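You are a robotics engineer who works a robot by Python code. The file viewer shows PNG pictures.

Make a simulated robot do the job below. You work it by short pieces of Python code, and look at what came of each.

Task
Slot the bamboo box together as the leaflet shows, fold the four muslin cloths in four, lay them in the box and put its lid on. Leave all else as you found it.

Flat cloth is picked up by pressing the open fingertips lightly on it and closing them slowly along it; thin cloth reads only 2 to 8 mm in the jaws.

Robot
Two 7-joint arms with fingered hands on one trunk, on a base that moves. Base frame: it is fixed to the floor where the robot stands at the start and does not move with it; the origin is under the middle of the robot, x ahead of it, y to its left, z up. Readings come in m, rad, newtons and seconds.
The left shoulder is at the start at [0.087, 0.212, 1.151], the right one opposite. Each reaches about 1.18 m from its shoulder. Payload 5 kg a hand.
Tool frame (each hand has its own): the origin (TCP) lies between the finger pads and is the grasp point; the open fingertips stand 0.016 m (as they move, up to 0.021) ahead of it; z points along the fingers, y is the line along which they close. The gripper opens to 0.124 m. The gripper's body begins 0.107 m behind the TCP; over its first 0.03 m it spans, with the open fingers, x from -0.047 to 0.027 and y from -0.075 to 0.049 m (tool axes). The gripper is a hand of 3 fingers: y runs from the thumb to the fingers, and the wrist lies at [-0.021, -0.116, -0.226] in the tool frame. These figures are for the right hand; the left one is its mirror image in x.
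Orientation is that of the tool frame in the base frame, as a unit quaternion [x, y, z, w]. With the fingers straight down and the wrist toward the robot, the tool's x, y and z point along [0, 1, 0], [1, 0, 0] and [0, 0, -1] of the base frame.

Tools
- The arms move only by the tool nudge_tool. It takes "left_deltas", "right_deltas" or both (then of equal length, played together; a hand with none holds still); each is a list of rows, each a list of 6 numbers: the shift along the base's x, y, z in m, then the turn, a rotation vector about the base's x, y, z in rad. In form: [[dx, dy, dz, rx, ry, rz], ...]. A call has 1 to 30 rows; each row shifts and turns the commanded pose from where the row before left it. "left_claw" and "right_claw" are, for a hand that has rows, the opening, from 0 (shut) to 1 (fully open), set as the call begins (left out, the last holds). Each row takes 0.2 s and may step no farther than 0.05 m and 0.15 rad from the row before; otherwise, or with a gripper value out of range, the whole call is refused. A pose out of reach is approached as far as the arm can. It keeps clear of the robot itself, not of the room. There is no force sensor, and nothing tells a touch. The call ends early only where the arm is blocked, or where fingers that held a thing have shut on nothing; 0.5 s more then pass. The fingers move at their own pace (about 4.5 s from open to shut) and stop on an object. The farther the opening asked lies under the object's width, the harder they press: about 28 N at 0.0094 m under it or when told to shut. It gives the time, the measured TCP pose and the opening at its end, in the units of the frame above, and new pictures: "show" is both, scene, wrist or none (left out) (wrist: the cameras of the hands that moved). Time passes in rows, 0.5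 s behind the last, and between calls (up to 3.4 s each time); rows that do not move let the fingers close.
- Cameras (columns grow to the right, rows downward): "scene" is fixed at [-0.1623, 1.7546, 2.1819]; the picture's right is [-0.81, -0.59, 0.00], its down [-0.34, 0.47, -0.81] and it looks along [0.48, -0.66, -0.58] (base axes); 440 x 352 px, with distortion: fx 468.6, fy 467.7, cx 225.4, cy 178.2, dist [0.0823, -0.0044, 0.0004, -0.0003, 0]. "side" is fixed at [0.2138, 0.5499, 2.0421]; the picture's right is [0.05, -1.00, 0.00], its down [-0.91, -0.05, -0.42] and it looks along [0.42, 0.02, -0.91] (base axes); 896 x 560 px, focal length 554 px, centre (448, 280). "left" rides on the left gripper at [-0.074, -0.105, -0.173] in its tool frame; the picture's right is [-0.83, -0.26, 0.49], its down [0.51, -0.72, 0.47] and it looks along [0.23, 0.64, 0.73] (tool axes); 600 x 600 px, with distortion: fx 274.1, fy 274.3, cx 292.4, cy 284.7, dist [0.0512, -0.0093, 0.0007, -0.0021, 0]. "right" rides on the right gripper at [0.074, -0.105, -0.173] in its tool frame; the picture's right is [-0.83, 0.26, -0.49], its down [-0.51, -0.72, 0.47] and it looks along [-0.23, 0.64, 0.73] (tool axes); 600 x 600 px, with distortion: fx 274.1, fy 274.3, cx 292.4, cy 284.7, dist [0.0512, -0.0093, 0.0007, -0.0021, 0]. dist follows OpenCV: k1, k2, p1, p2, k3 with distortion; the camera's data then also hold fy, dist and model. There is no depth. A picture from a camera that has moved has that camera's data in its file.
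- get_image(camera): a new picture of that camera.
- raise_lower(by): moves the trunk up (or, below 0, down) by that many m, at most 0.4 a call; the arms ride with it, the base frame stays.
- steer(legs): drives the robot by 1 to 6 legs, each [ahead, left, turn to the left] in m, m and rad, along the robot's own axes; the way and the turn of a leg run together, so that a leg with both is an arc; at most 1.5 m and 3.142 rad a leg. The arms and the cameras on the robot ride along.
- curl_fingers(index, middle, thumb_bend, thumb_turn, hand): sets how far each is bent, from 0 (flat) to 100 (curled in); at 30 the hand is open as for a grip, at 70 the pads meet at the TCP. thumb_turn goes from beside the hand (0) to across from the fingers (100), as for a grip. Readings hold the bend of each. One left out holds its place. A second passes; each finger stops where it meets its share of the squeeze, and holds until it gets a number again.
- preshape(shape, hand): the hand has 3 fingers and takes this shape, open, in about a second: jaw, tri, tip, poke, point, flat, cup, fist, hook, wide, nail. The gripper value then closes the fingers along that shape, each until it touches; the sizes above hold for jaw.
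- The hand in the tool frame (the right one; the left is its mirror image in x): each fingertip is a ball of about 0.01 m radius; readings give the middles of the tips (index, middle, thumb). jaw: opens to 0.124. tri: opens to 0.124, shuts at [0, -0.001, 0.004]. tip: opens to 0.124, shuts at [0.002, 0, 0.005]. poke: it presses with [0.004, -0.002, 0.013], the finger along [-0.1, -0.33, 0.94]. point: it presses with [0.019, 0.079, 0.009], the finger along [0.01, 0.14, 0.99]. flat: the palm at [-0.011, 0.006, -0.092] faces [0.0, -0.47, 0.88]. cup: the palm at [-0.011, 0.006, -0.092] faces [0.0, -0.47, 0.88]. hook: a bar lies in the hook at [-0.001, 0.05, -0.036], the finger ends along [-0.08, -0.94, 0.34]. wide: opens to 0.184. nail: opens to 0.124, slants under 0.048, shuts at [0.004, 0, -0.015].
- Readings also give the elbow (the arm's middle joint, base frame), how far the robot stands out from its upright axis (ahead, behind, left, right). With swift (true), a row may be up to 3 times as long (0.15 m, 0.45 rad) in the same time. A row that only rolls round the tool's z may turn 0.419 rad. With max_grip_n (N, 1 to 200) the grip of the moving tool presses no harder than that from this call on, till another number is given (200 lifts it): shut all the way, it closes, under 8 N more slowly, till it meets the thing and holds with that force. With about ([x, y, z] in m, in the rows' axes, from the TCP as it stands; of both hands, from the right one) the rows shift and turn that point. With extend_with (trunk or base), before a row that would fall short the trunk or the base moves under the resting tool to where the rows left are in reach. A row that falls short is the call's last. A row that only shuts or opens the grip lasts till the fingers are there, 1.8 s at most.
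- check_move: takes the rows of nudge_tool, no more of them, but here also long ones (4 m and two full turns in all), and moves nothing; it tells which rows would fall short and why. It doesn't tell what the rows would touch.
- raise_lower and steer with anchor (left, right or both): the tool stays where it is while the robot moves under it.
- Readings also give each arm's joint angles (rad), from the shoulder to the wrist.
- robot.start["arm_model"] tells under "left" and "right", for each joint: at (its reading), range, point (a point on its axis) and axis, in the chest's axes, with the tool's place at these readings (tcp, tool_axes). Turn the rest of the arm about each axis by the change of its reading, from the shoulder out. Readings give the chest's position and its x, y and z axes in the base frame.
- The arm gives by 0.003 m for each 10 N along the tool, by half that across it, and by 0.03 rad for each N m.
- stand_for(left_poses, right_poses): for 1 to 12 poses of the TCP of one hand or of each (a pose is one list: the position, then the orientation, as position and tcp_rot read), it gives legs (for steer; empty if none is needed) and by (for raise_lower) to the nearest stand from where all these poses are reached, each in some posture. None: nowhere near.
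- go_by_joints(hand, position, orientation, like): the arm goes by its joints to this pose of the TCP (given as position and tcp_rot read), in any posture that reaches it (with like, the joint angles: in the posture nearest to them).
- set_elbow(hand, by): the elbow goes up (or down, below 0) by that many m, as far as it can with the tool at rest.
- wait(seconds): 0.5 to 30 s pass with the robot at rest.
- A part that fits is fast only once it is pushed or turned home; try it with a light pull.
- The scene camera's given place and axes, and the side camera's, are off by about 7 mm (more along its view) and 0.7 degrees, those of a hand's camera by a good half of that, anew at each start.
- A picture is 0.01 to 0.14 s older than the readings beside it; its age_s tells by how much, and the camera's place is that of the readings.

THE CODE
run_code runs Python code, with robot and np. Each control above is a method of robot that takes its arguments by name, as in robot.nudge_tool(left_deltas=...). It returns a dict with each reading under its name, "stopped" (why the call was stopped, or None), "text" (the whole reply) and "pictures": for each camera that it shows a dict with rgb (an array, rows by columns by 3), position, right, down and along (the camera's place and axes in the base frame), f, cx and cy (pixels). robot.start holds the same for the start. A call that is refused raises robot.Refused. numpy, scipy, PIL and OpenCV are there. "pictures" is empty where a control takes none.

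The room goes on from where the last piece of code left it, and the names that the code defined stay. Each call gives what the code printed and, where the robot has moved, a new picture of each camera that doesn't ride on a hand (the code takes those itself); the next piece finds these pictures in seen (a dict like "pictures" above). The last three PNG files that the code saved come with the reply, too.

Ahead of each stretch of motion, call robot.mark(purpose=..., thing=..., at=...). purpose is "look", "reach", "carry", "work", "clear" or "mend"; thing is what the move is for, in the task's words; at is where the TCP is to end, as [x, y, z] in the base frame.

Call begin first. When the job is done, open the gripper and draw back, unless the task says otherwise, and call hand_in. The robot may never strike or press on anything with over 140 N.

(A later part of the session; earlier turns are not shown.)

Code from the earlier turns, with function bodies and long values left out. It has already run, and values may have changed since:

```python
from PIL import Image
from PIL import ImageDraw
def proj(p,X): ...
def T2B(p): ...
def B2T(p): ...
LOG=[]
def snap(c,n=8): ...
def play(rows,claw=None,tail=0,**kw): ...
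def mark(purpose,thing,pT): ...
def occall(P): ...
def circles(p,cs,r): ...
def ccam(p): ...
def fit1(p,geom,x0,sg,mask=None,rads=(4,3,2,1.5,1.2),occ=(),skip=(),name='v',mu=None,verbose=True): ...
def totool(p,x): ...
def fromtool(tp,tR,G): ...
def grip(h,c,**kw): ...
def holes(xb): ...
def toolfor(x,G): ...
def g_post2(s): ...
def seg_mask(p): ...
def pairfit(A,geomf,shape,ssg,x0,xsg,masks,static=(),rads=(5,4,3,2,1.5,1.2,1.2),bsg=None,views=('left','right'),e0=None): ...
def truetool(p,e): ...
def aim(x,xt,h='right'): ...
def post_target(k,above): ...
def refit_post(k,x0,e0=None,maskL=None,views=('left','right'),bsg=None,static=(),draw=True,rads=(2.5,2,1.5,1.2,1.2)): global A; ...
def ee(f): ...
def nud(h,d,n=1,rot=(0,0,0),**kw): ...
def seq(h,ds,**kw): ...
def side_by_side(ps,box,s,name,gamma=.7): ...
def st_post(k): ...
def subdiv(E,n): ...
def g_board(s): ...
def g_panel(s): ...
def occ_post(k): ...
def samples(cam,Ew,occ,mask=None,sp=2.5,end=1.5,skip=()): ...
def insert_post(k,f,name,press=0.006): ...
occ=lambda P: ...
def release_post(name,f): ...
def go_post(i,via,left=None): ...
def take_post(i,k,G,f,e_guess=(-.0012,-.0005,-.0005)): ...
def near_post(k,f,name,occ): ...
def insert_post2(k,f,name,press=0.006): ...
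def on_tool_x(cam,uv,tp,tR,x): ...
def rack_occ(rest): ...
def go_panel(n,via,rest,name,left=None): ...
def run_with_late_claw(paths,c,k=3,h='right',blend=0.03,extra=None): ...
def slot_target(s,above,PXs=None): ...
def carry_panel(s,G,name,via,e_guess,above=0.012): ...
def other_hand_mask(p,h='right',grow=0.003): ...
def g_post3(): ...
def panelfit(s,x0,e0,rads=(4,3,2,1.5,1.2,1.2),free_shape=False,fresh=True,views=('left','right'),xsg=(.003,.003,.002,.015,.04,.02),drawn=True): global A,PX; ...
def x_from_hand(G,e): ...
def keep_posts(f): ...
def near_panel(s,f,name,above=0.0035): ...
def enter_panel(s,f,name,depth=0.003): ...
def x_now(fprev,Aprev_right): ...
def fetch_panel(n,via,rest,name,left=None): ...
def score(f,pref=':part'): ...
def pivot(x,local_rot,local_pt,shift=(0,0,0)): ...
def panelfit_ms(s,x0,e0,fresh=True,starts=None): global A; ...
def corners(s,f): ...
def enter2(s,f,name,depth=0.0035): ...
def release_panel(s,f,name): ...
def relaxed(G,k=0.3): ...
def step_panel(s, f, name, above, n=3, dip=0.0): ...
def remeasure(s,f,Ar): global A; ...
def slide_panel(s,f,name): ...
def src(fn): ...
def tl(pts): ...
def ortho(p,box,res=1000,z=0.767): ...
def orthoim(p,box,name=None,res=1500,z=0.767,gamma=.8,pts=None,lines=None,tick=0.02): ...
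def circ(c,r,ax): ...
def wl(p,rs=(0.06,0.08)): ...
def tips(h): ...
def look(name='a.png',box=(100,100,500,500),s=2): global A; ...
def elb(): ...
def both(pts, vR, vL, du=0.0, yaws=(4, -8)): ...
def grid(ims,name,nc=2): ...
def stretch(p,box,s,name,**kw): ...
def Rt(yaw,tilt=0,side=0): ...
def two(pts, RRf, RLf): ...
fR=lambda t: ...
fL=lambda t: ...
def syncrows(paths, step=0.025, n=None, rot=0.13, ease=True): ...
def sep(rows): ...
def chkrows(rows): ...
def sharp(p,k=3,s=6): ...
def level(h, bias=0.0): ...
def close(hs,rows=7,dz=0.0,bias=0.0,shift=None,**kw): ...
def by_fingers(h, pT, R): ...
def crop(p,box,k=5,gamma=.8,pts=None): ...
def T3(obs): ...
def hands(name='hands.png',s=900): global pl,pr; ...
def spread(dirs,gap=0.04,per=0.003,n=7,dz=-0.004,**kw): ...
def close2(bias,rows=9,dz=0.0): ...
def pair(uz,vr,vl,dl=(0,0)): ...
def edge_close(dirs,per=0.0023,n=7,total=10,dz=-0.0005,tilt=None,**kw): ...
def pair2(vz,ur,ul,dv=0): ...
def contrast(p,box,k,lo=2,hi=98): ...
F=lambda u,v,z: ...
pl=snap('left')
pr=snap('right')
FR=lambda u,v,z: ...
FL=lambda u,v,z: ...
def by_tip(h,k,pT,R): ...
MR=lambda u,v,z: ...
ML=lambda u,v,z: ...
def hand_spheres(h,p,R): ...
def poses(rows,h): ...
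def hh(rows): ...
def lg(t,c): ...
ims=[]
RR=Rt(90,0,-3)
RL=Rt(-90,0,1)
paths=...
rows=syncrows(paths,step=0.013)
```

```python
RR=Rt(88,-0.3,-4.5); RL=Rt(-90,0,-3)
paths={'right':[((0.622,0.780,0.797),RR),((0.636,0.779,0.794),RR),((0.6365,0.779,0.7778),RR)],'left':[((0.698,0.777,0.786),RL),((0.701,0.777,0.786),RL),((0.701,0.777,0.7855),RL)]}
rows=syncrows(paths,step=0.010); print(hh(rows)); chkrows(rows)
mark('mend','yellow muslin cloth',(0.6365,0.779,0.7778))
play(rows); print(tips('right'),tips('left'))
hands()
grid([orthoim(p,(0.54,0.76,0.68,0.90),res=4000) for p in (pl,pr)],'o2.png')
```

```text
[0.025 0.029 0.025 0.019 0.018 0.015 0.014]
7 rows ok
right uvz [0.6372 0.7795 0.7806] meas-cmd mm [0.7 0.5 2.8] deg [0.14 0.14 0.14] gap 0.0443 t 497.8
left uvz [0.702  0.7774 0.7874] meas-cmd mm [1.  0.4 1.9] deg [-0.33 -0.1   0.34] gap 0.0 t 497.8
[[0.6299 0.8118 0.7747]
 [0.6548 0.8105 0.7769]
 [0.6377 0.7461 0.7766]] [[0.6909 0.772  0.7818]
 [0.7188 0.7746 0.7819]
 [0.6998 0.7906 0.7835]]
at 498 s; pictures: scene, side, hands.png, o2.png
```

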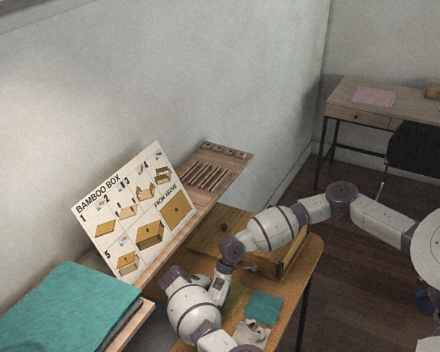

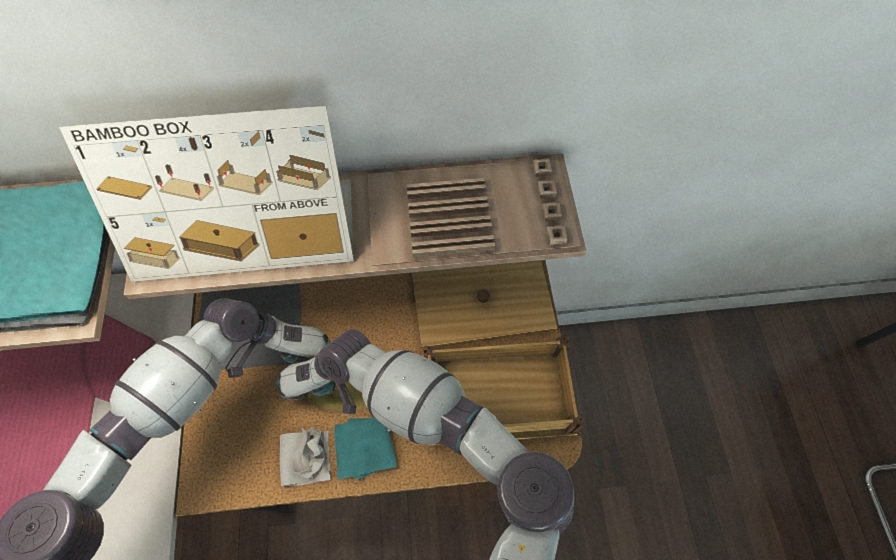

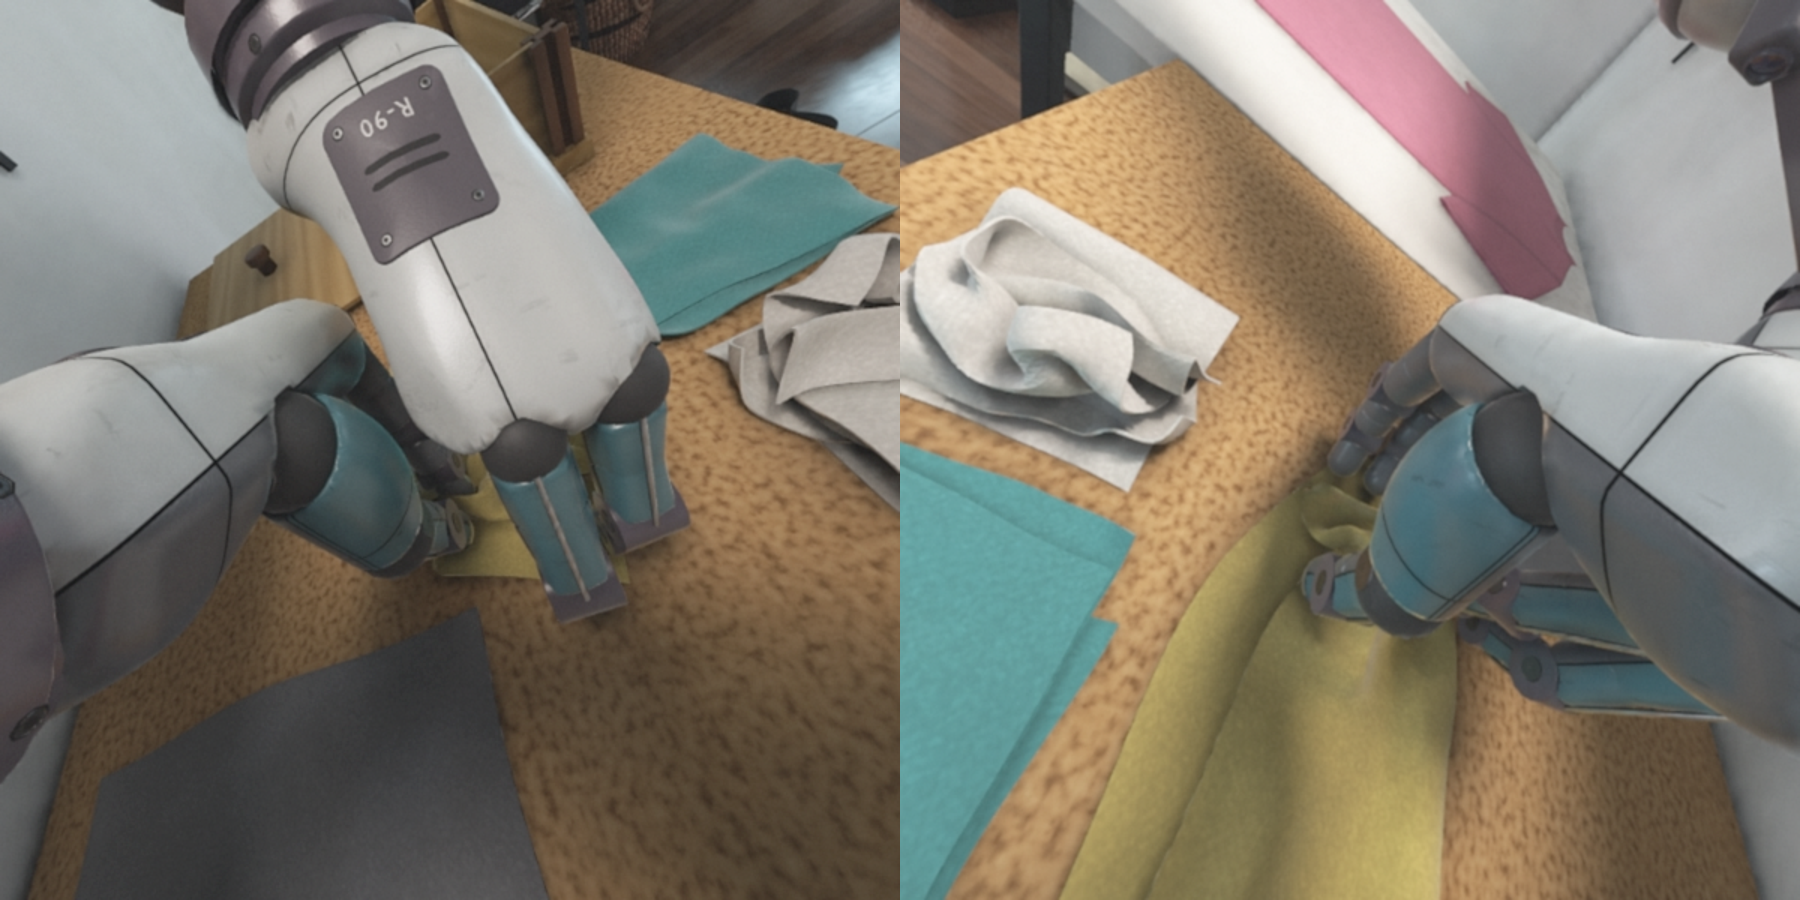

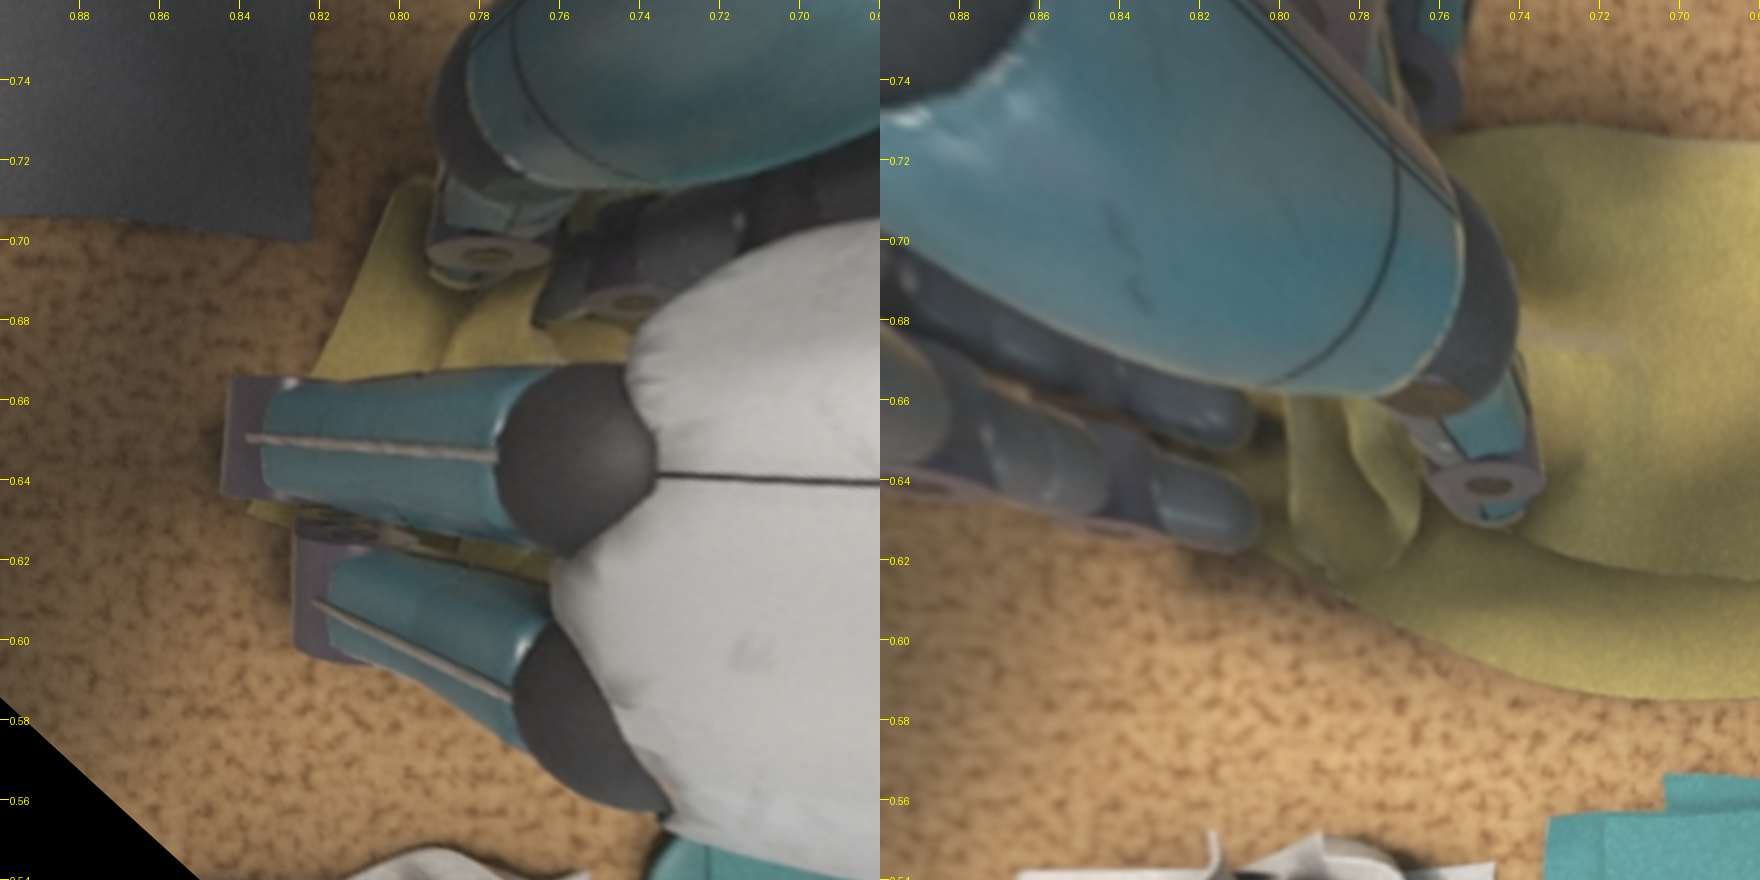

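```python
mark('work','yellow muslin cloth',(0.607,0.775,0.83))
edge_close({'right':(-0.15,-1)},per=0.0018,n=8,total=11,dz=-0.0004,max_grip_n=25)
RR=Rt(90,0,-3); RL=Rt(-90,0,0)
paths={'right':[((0.628,0.767,0.795),RR),((0.603,0.772,0.83),RR)],'left':[((0.698,0.777,0.798),RL),((0.688,0.778,0.83),RL)]}
rows=syncrows(paths,step=0.014); play(rows)
hands()
grid([orthoim(p,(0.54,0.76,0.58,0.90),res=2800) for p in (pl,pr)],'o2.png')
```

```text
right uvz [0.6363 0.7662 0.781 ] meas-cmd mm [1.9 1.5 3.6] deg [ 0.23 -0.1   0.14] gap 0.0 t 500.5
right [[0.6265, 0.7738, 0.7746], [0.6532, 0.7724, 0.7762], [0.636, 0.7541, 0.7771]] [70.0, 70.0, 70.0, 100.0]
right uvz [0.6075 0.7723 0.8308] meas-cmd mm [4.5 0.3 0.8] deg [ 0.06 -0.57 -0.01] gap 0.0 t 502.3
left uvz [0.6865 0.777  0.8306] meas-cmd mm [-1.5 -1.   0.6] deg [-0.09  0.35  0.2 ] gap 0.0 t 502.3
at 504 s; pictures: scene, side, hands.png, o2.png
```

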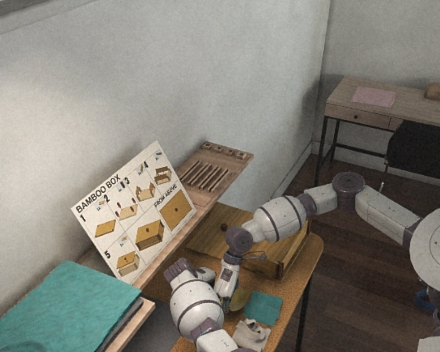

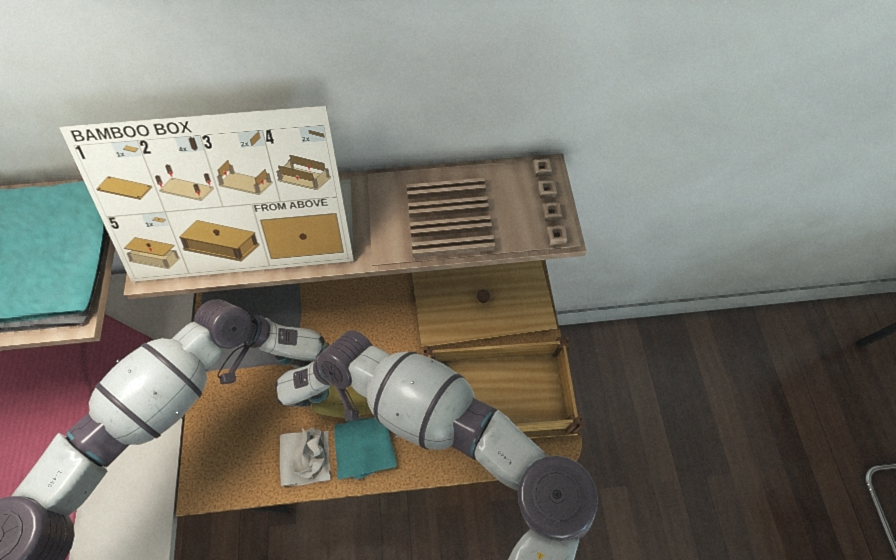

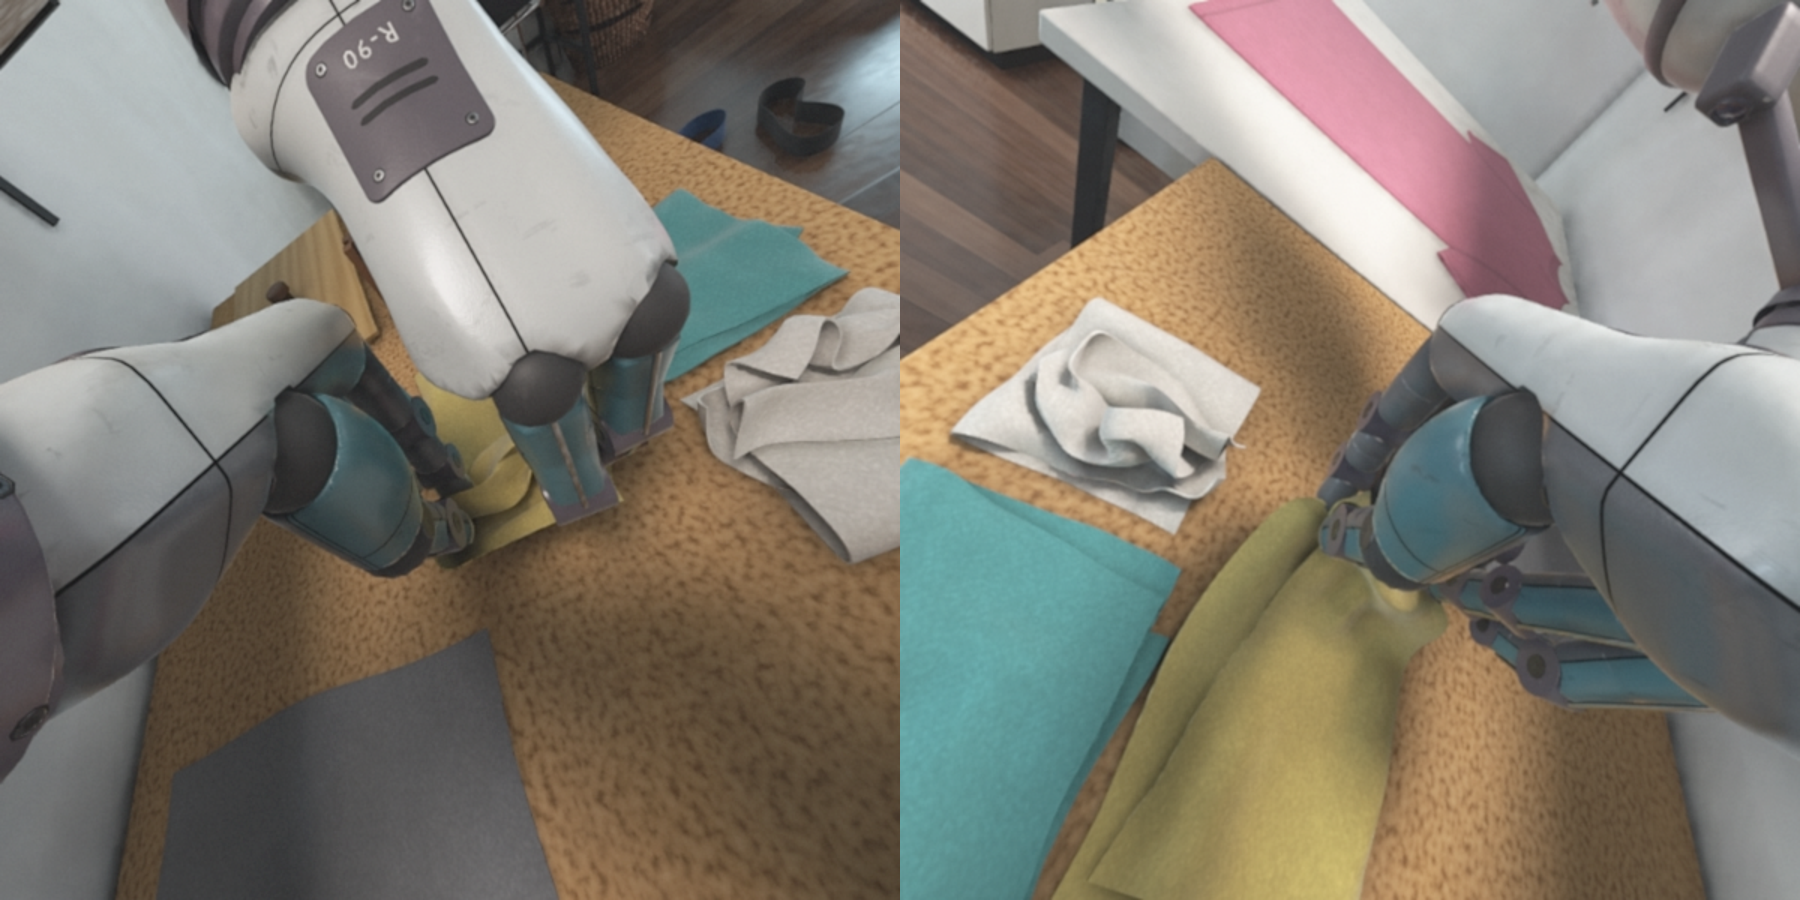

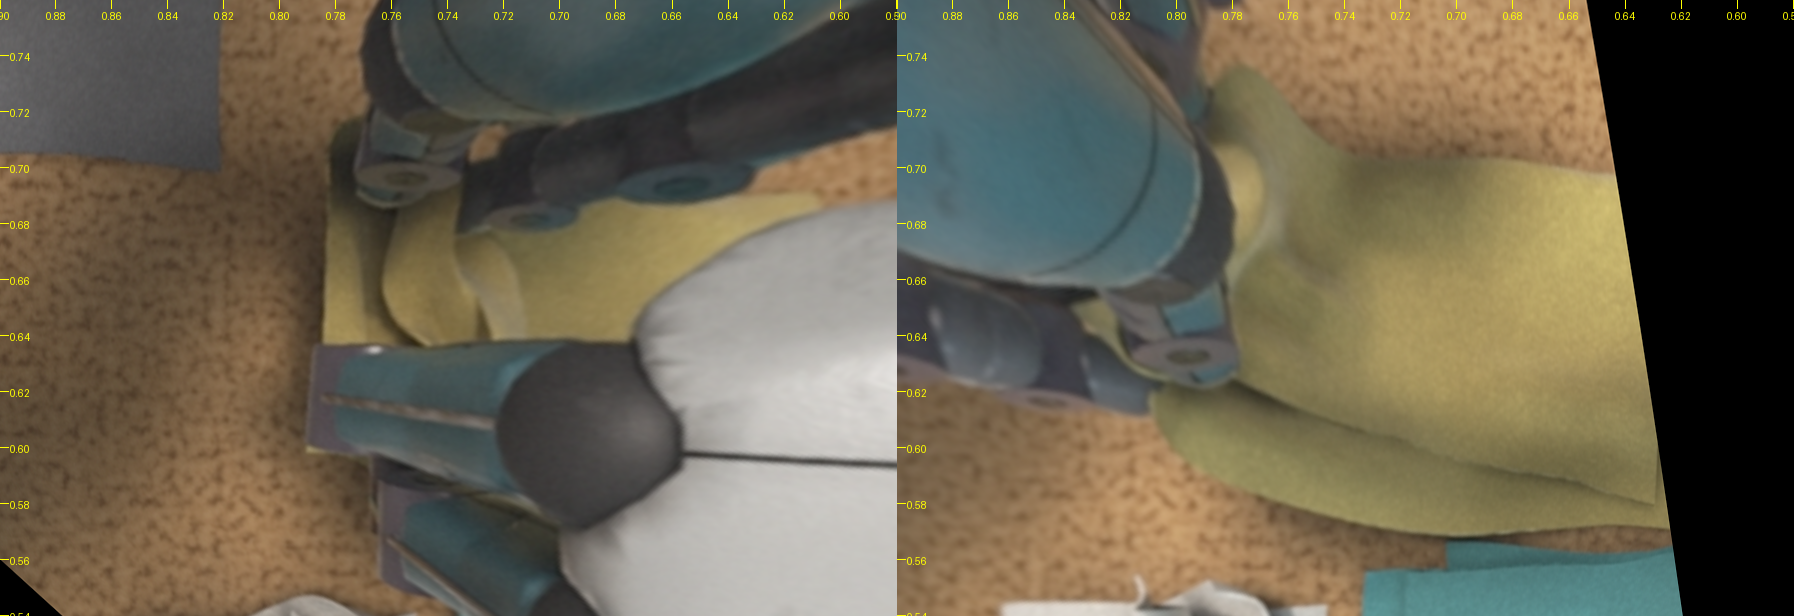

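```python
ps=snap('side'); pc=snap('scene',16)
a=crop(pc,(190,230,300,330),k=9); b=crop(ps,(290,330,450,450),k=7)
o=Image.new('RGB',(a.size[0]+b.size[0],max(a.size[1],b.size[1]))); o.paste(a,(0,0)); o.paste(b,(a.size[0],0)); o.save('c.png')
a=crop(pr,(60,300,400,600),k=4); a.save('d.png')
orthoim(pr,(0.52,0.76,0.56,0.86),'e.png',res=4000)
```

```text
at 504 s; pictures: d.png, e.png
```

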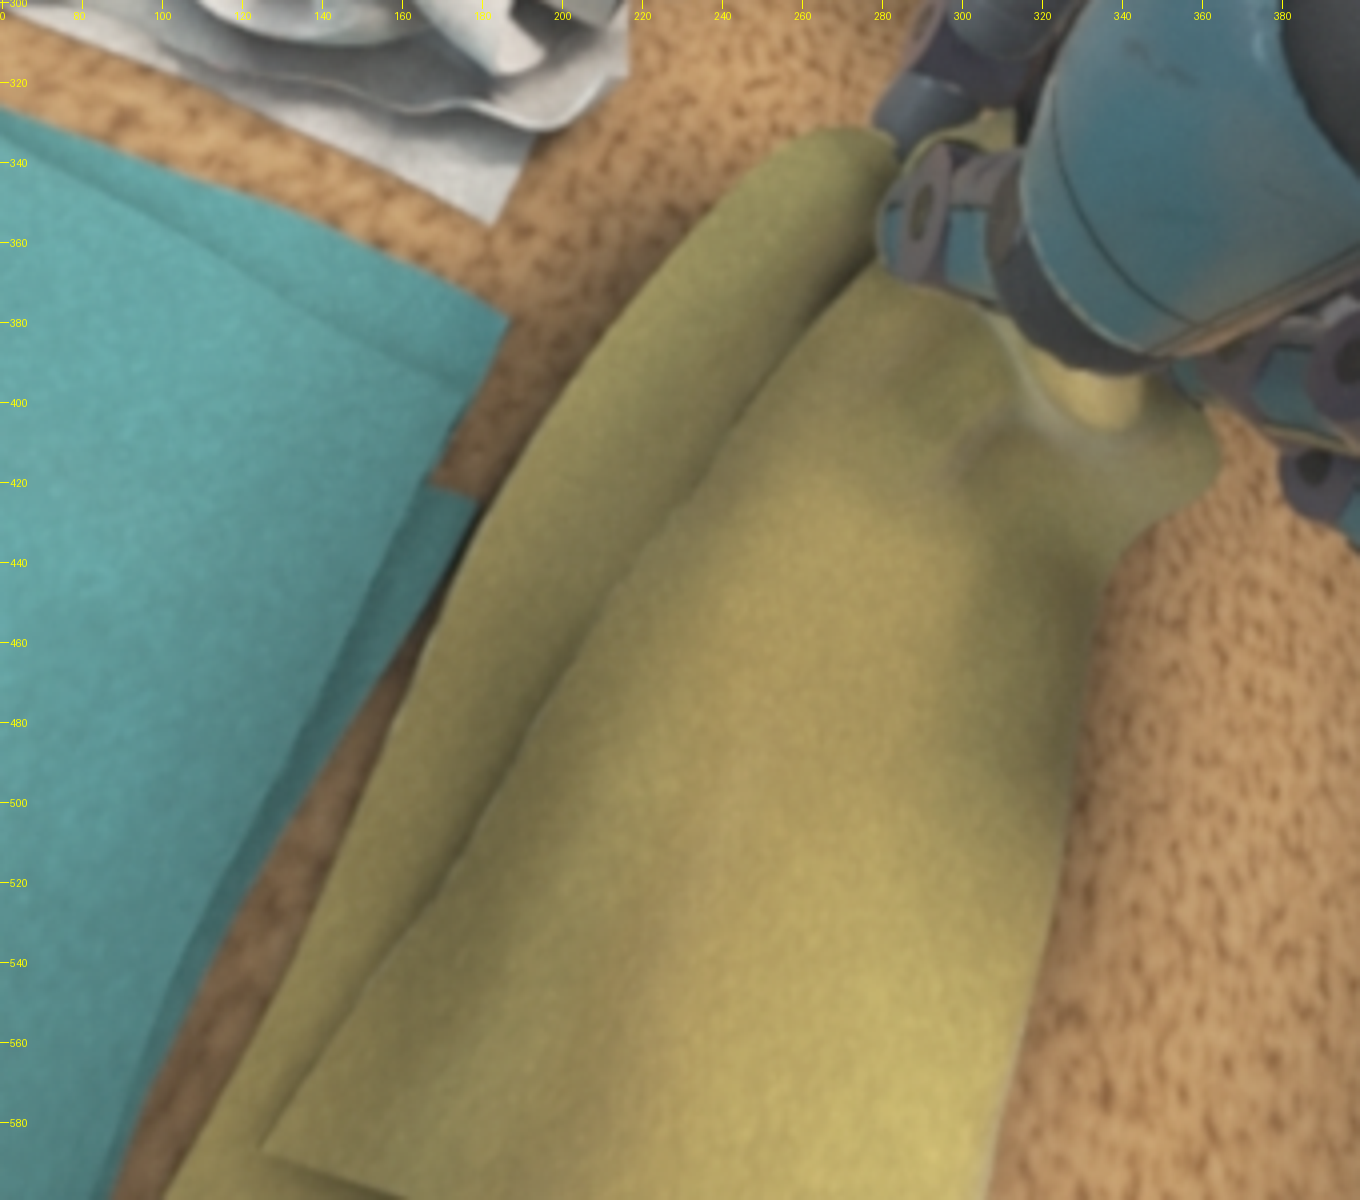

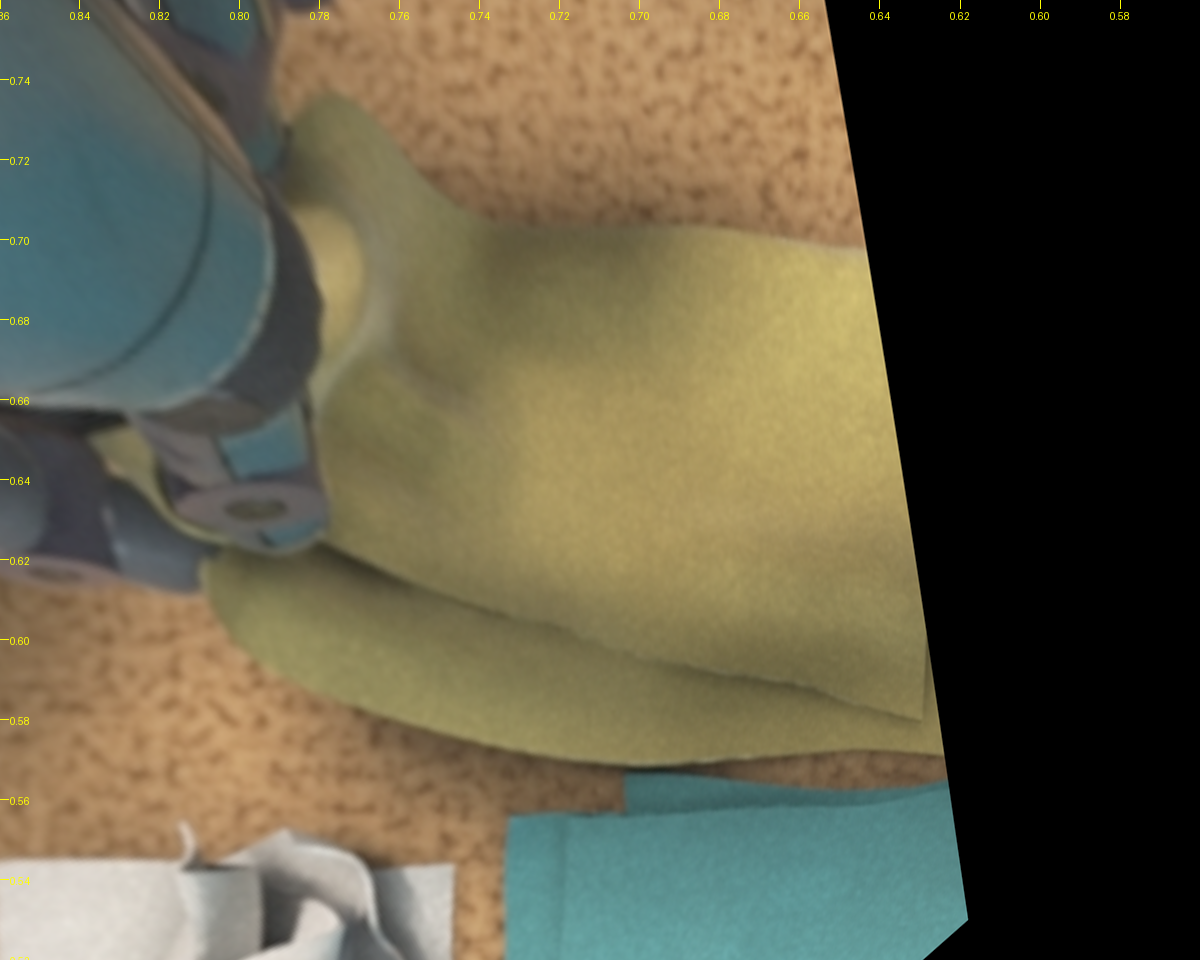

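```python
o.save('f.png')
print(proj(ccam(pc),T2B((0.575,0.60,0.767))[None]),proj(ccam(pc),T2B((0.69,0.60,0.767))[None]))
```

```text
[[252.1985 288.2843]] [[225.8238 277.9968]]
at 504 s; pictures: none, as the robot has not moved
```

```python
a=crop(pc,(195,240,295,330),k=10,pts=[(0.575,0.60,0.767),(0.69,0.60,0.767),(0.575,0.56,0.767)]); a.save('g.png')
```

```text
at 504 s; pictures: g.png
```

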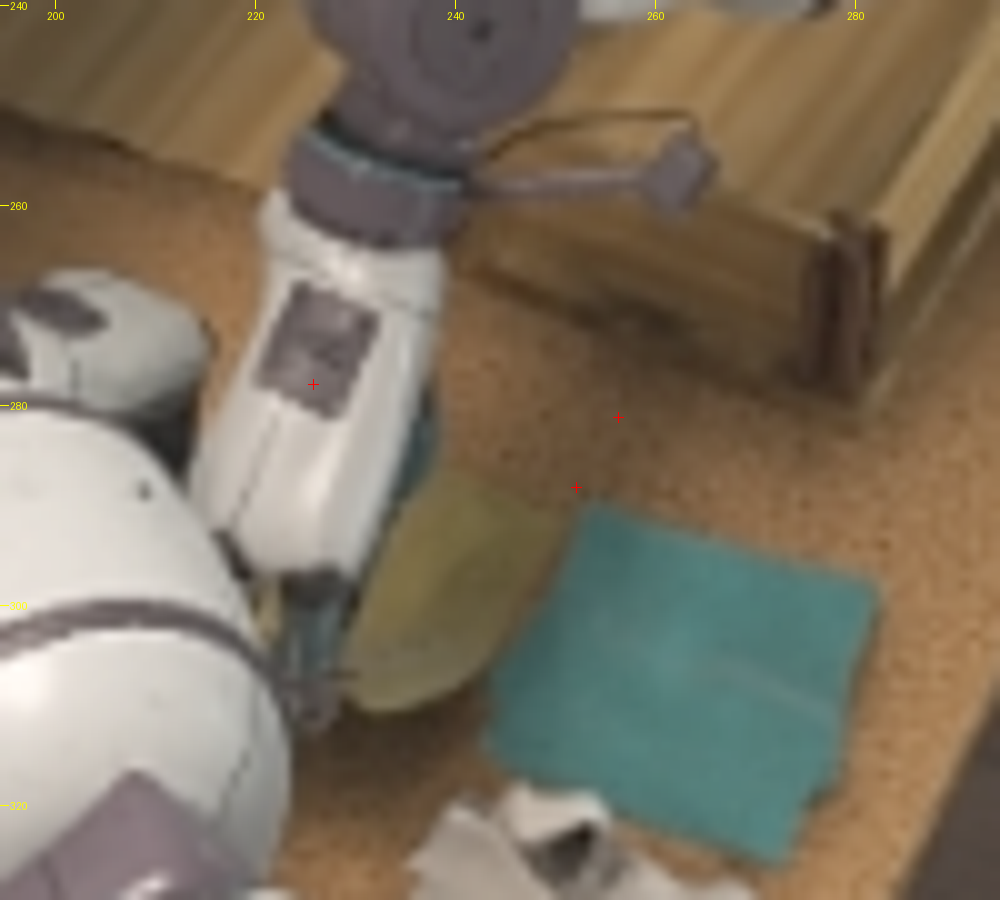

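```python
ims=[]
for t in (382.2,384.6,387.0,389.1,394.4,396.7):
    for c in ('left','right'):
        try: p=lg(t,c)
        except: ims.append(Image.new('RGB',(470,470))); continue
        im=Image.fromarray(((p['rgb']/255.)**.8*255).astype(np.uint8)).crop((100,150,550,600)).resize((470,470)); ImageDraw.Draw(im).text((5,5),'%s %s %s'%(t,c,B2T(p['tp']).round(3)),fill=(255,255,0)); ims.append(im)
grid(ims,'h.png',nc=4)
```

```text
at 504 s; pictures: h.png
```

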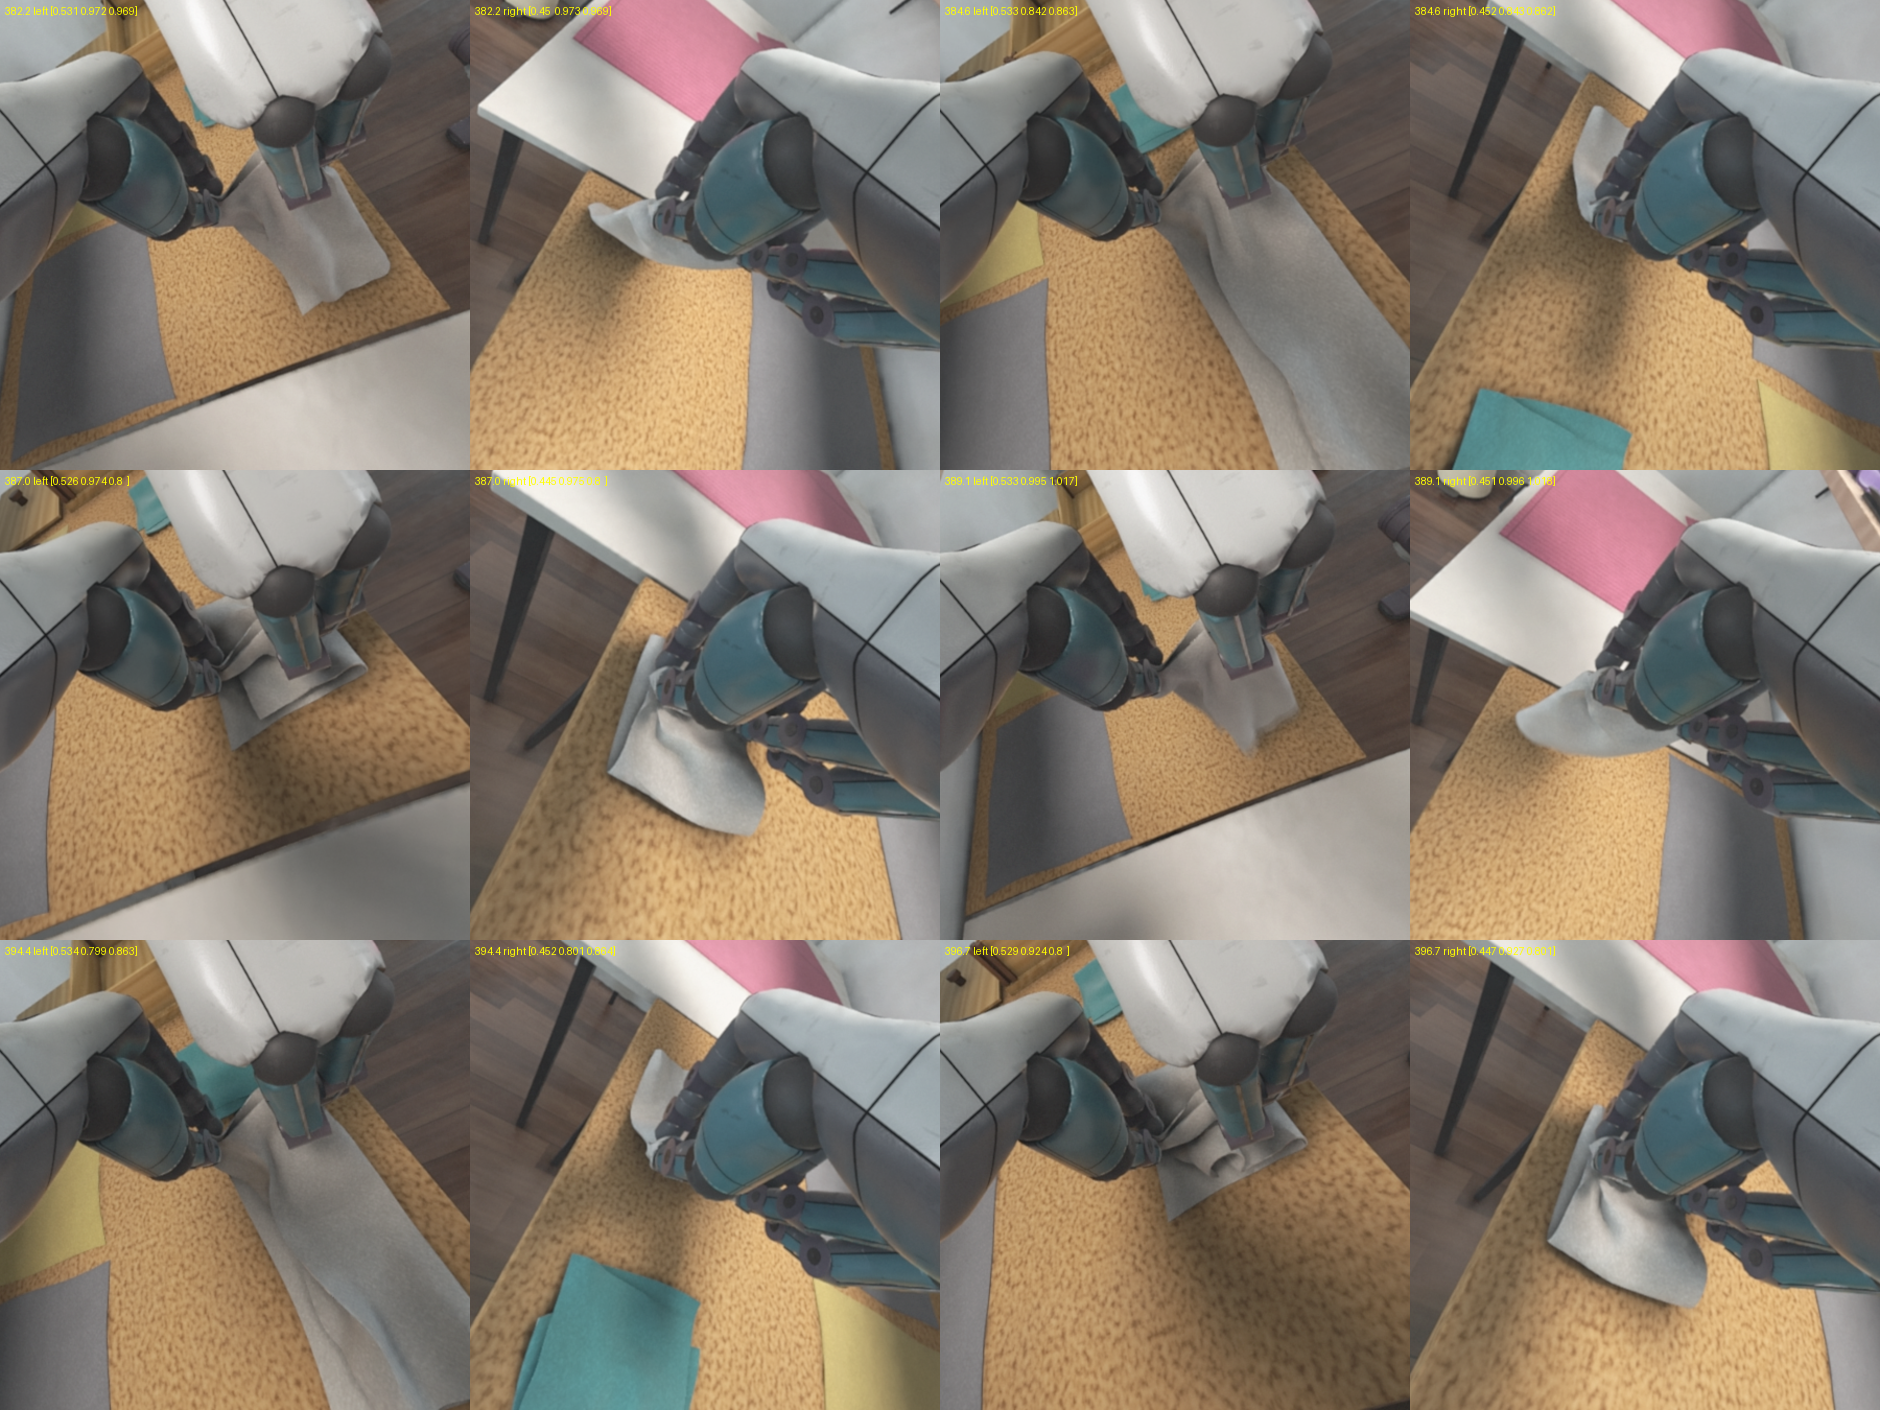

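```python
RR=Rt(90,0,-3); RL=Rt(-90,0,-1)
paths={'right':[((0.603,0.765,0.87),RR),((0.598,0.748,0.93),RR),((0.597,0.742,0.985),RR)],
       'left':[((0.680,0.769,0.873),RL),((0.673,0.749,0.938),RL),((0.671,0.742,0.995),RL)]}
rows=syncrows(paths,step=0.022); print(hh(rows),sep(rows).round(3)); chkrows(rows)
mark('work','yellow muslin cloth',(0.597,0.742,0.985))
play(rows); elb()
ps=snap('side'); pc=snap('scene',16); hands()
crop(pc,(170,190,300,330),k=7).save('g.png')
```

```text
[0.025 0.022 0.02  0.018 0.017 0.016 0.016 0.015 0.015] [0.083 0.08  0.077 0.076 0.076 0.075 0.075 0.075 0.075]
9 rows ok
right uvz [0.5979 0.7426 0.9858] meas-cmd mm [0.9 0.6 0.8] deg [-0.15 -0.21  0.09] gap 0.0 t 506.2
left uvz [0.6724 0.7419 0.9957] meas-cmd mm [ 1.4 -0.1  0.7] deg [0.08 0.03 0.09] gap 0.0 t 506.2
elbows [0.3632 1.1466 1.198 ] [0.3044 0.3031 1.2192]
at 508 s; pictures: scene, side, hands.png, g.png
```

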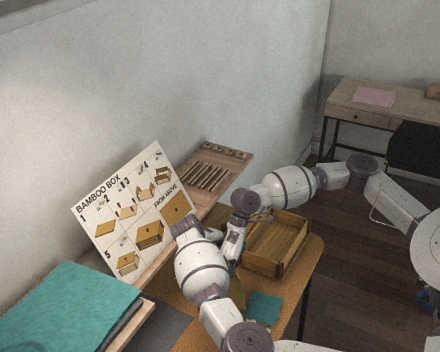

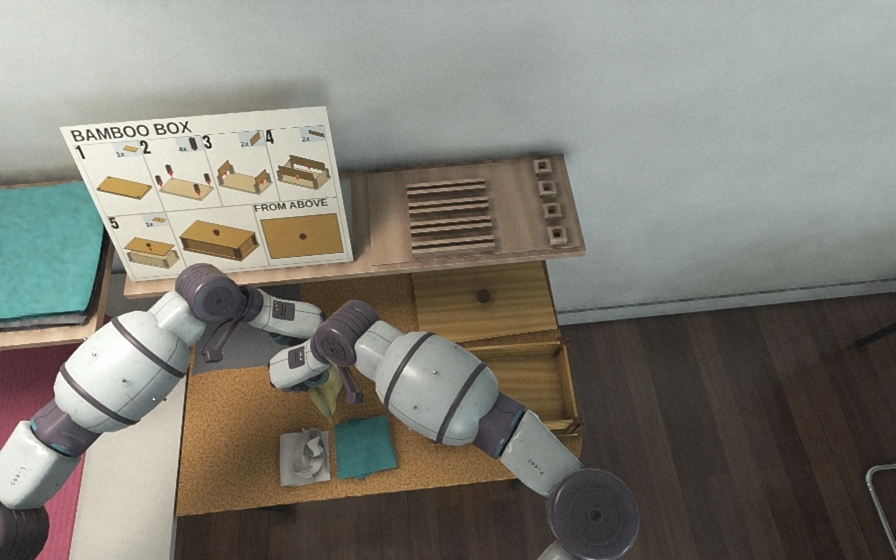

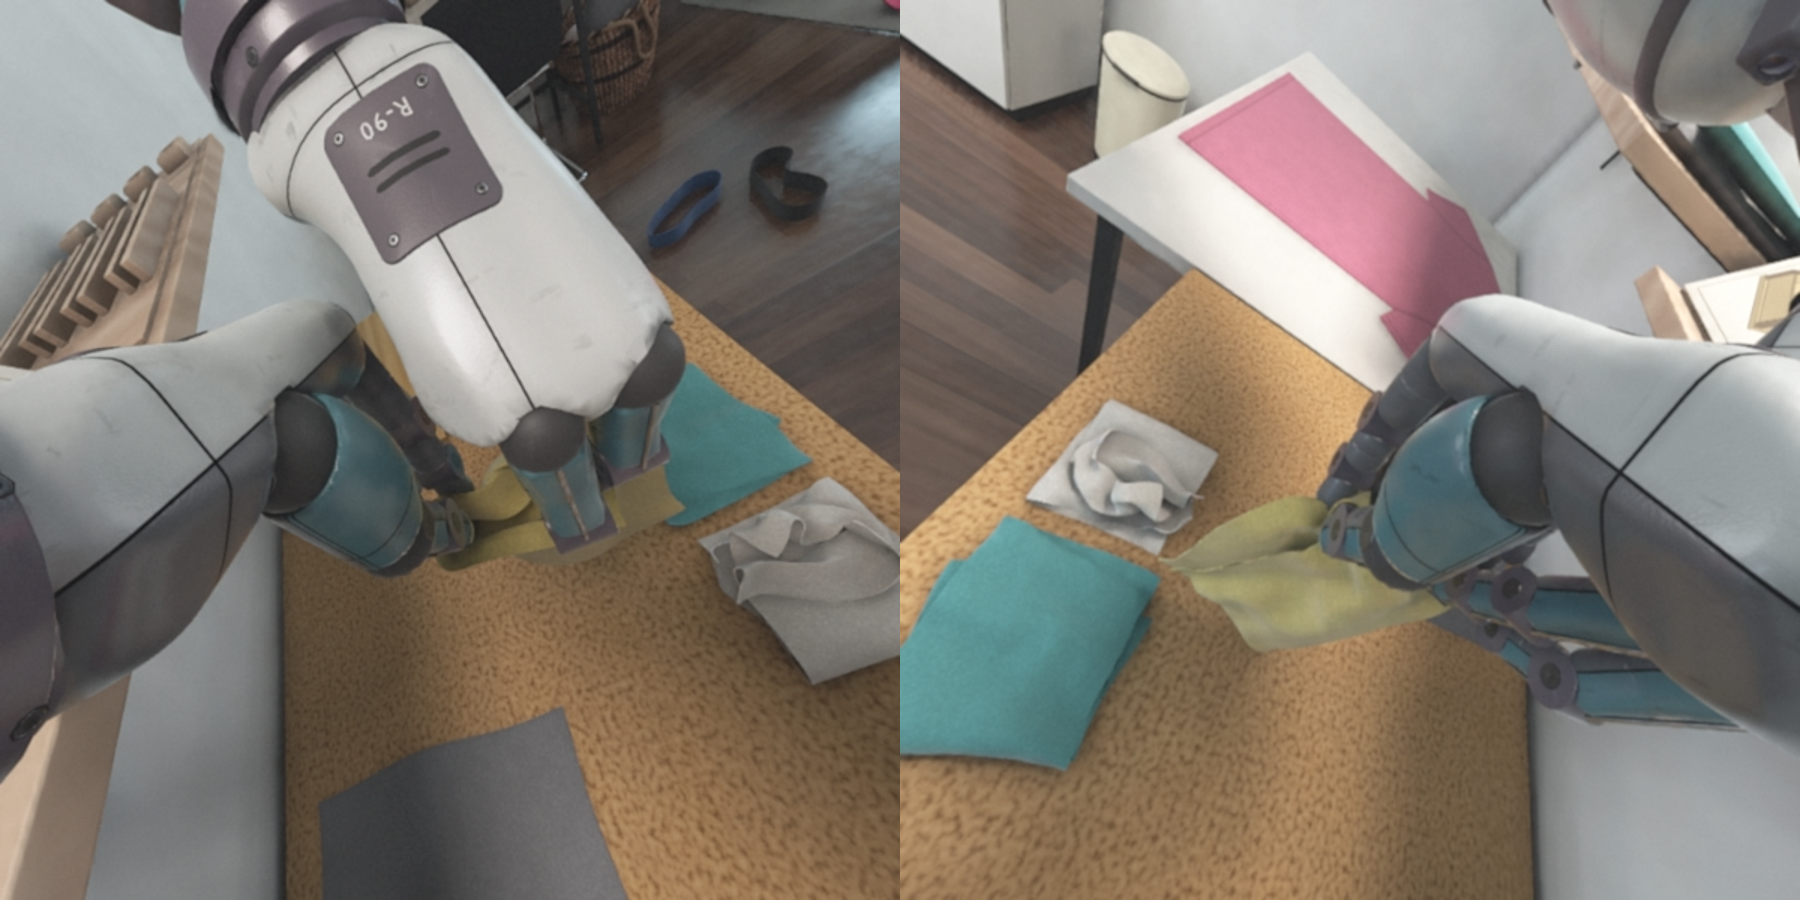

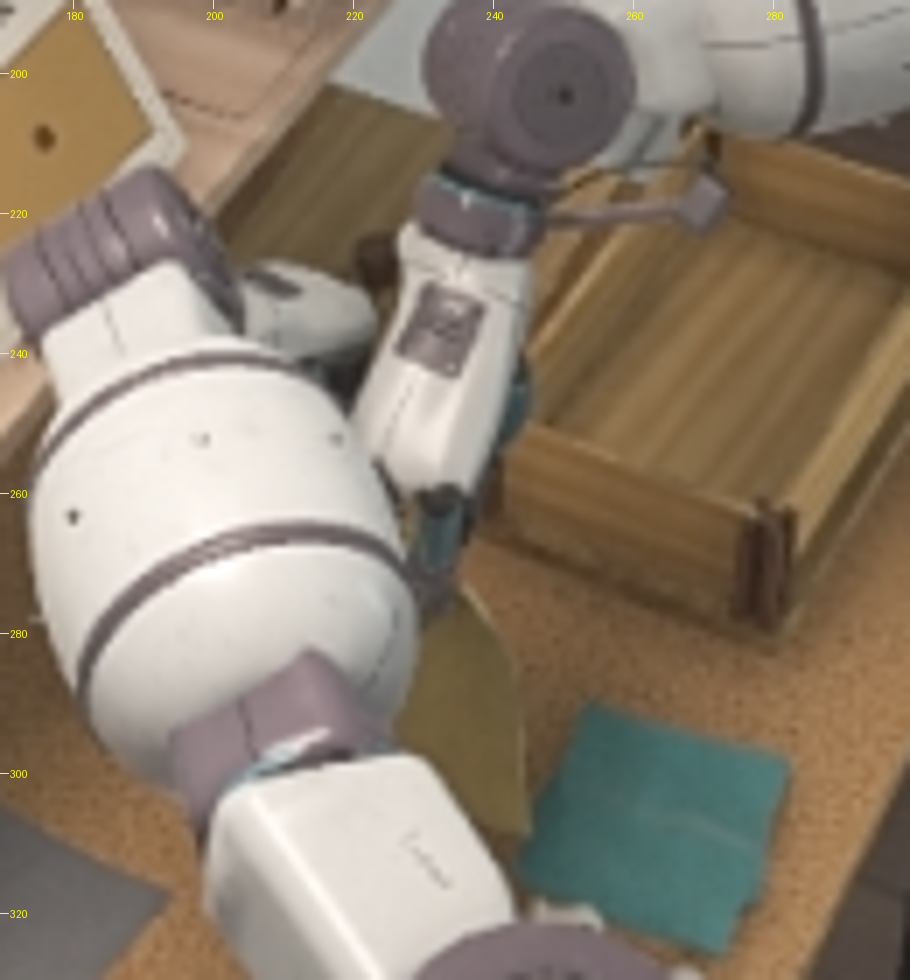

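```python
grid([crop(pl,(320,270,480,410),k=6),crop(pr,(160,310,320,450),k=6)],'c.png')
crop(ps,(290,360,360,430),k=10).save('d.png')
```

```text
at 508 s; pictures: c.png, d.png
```

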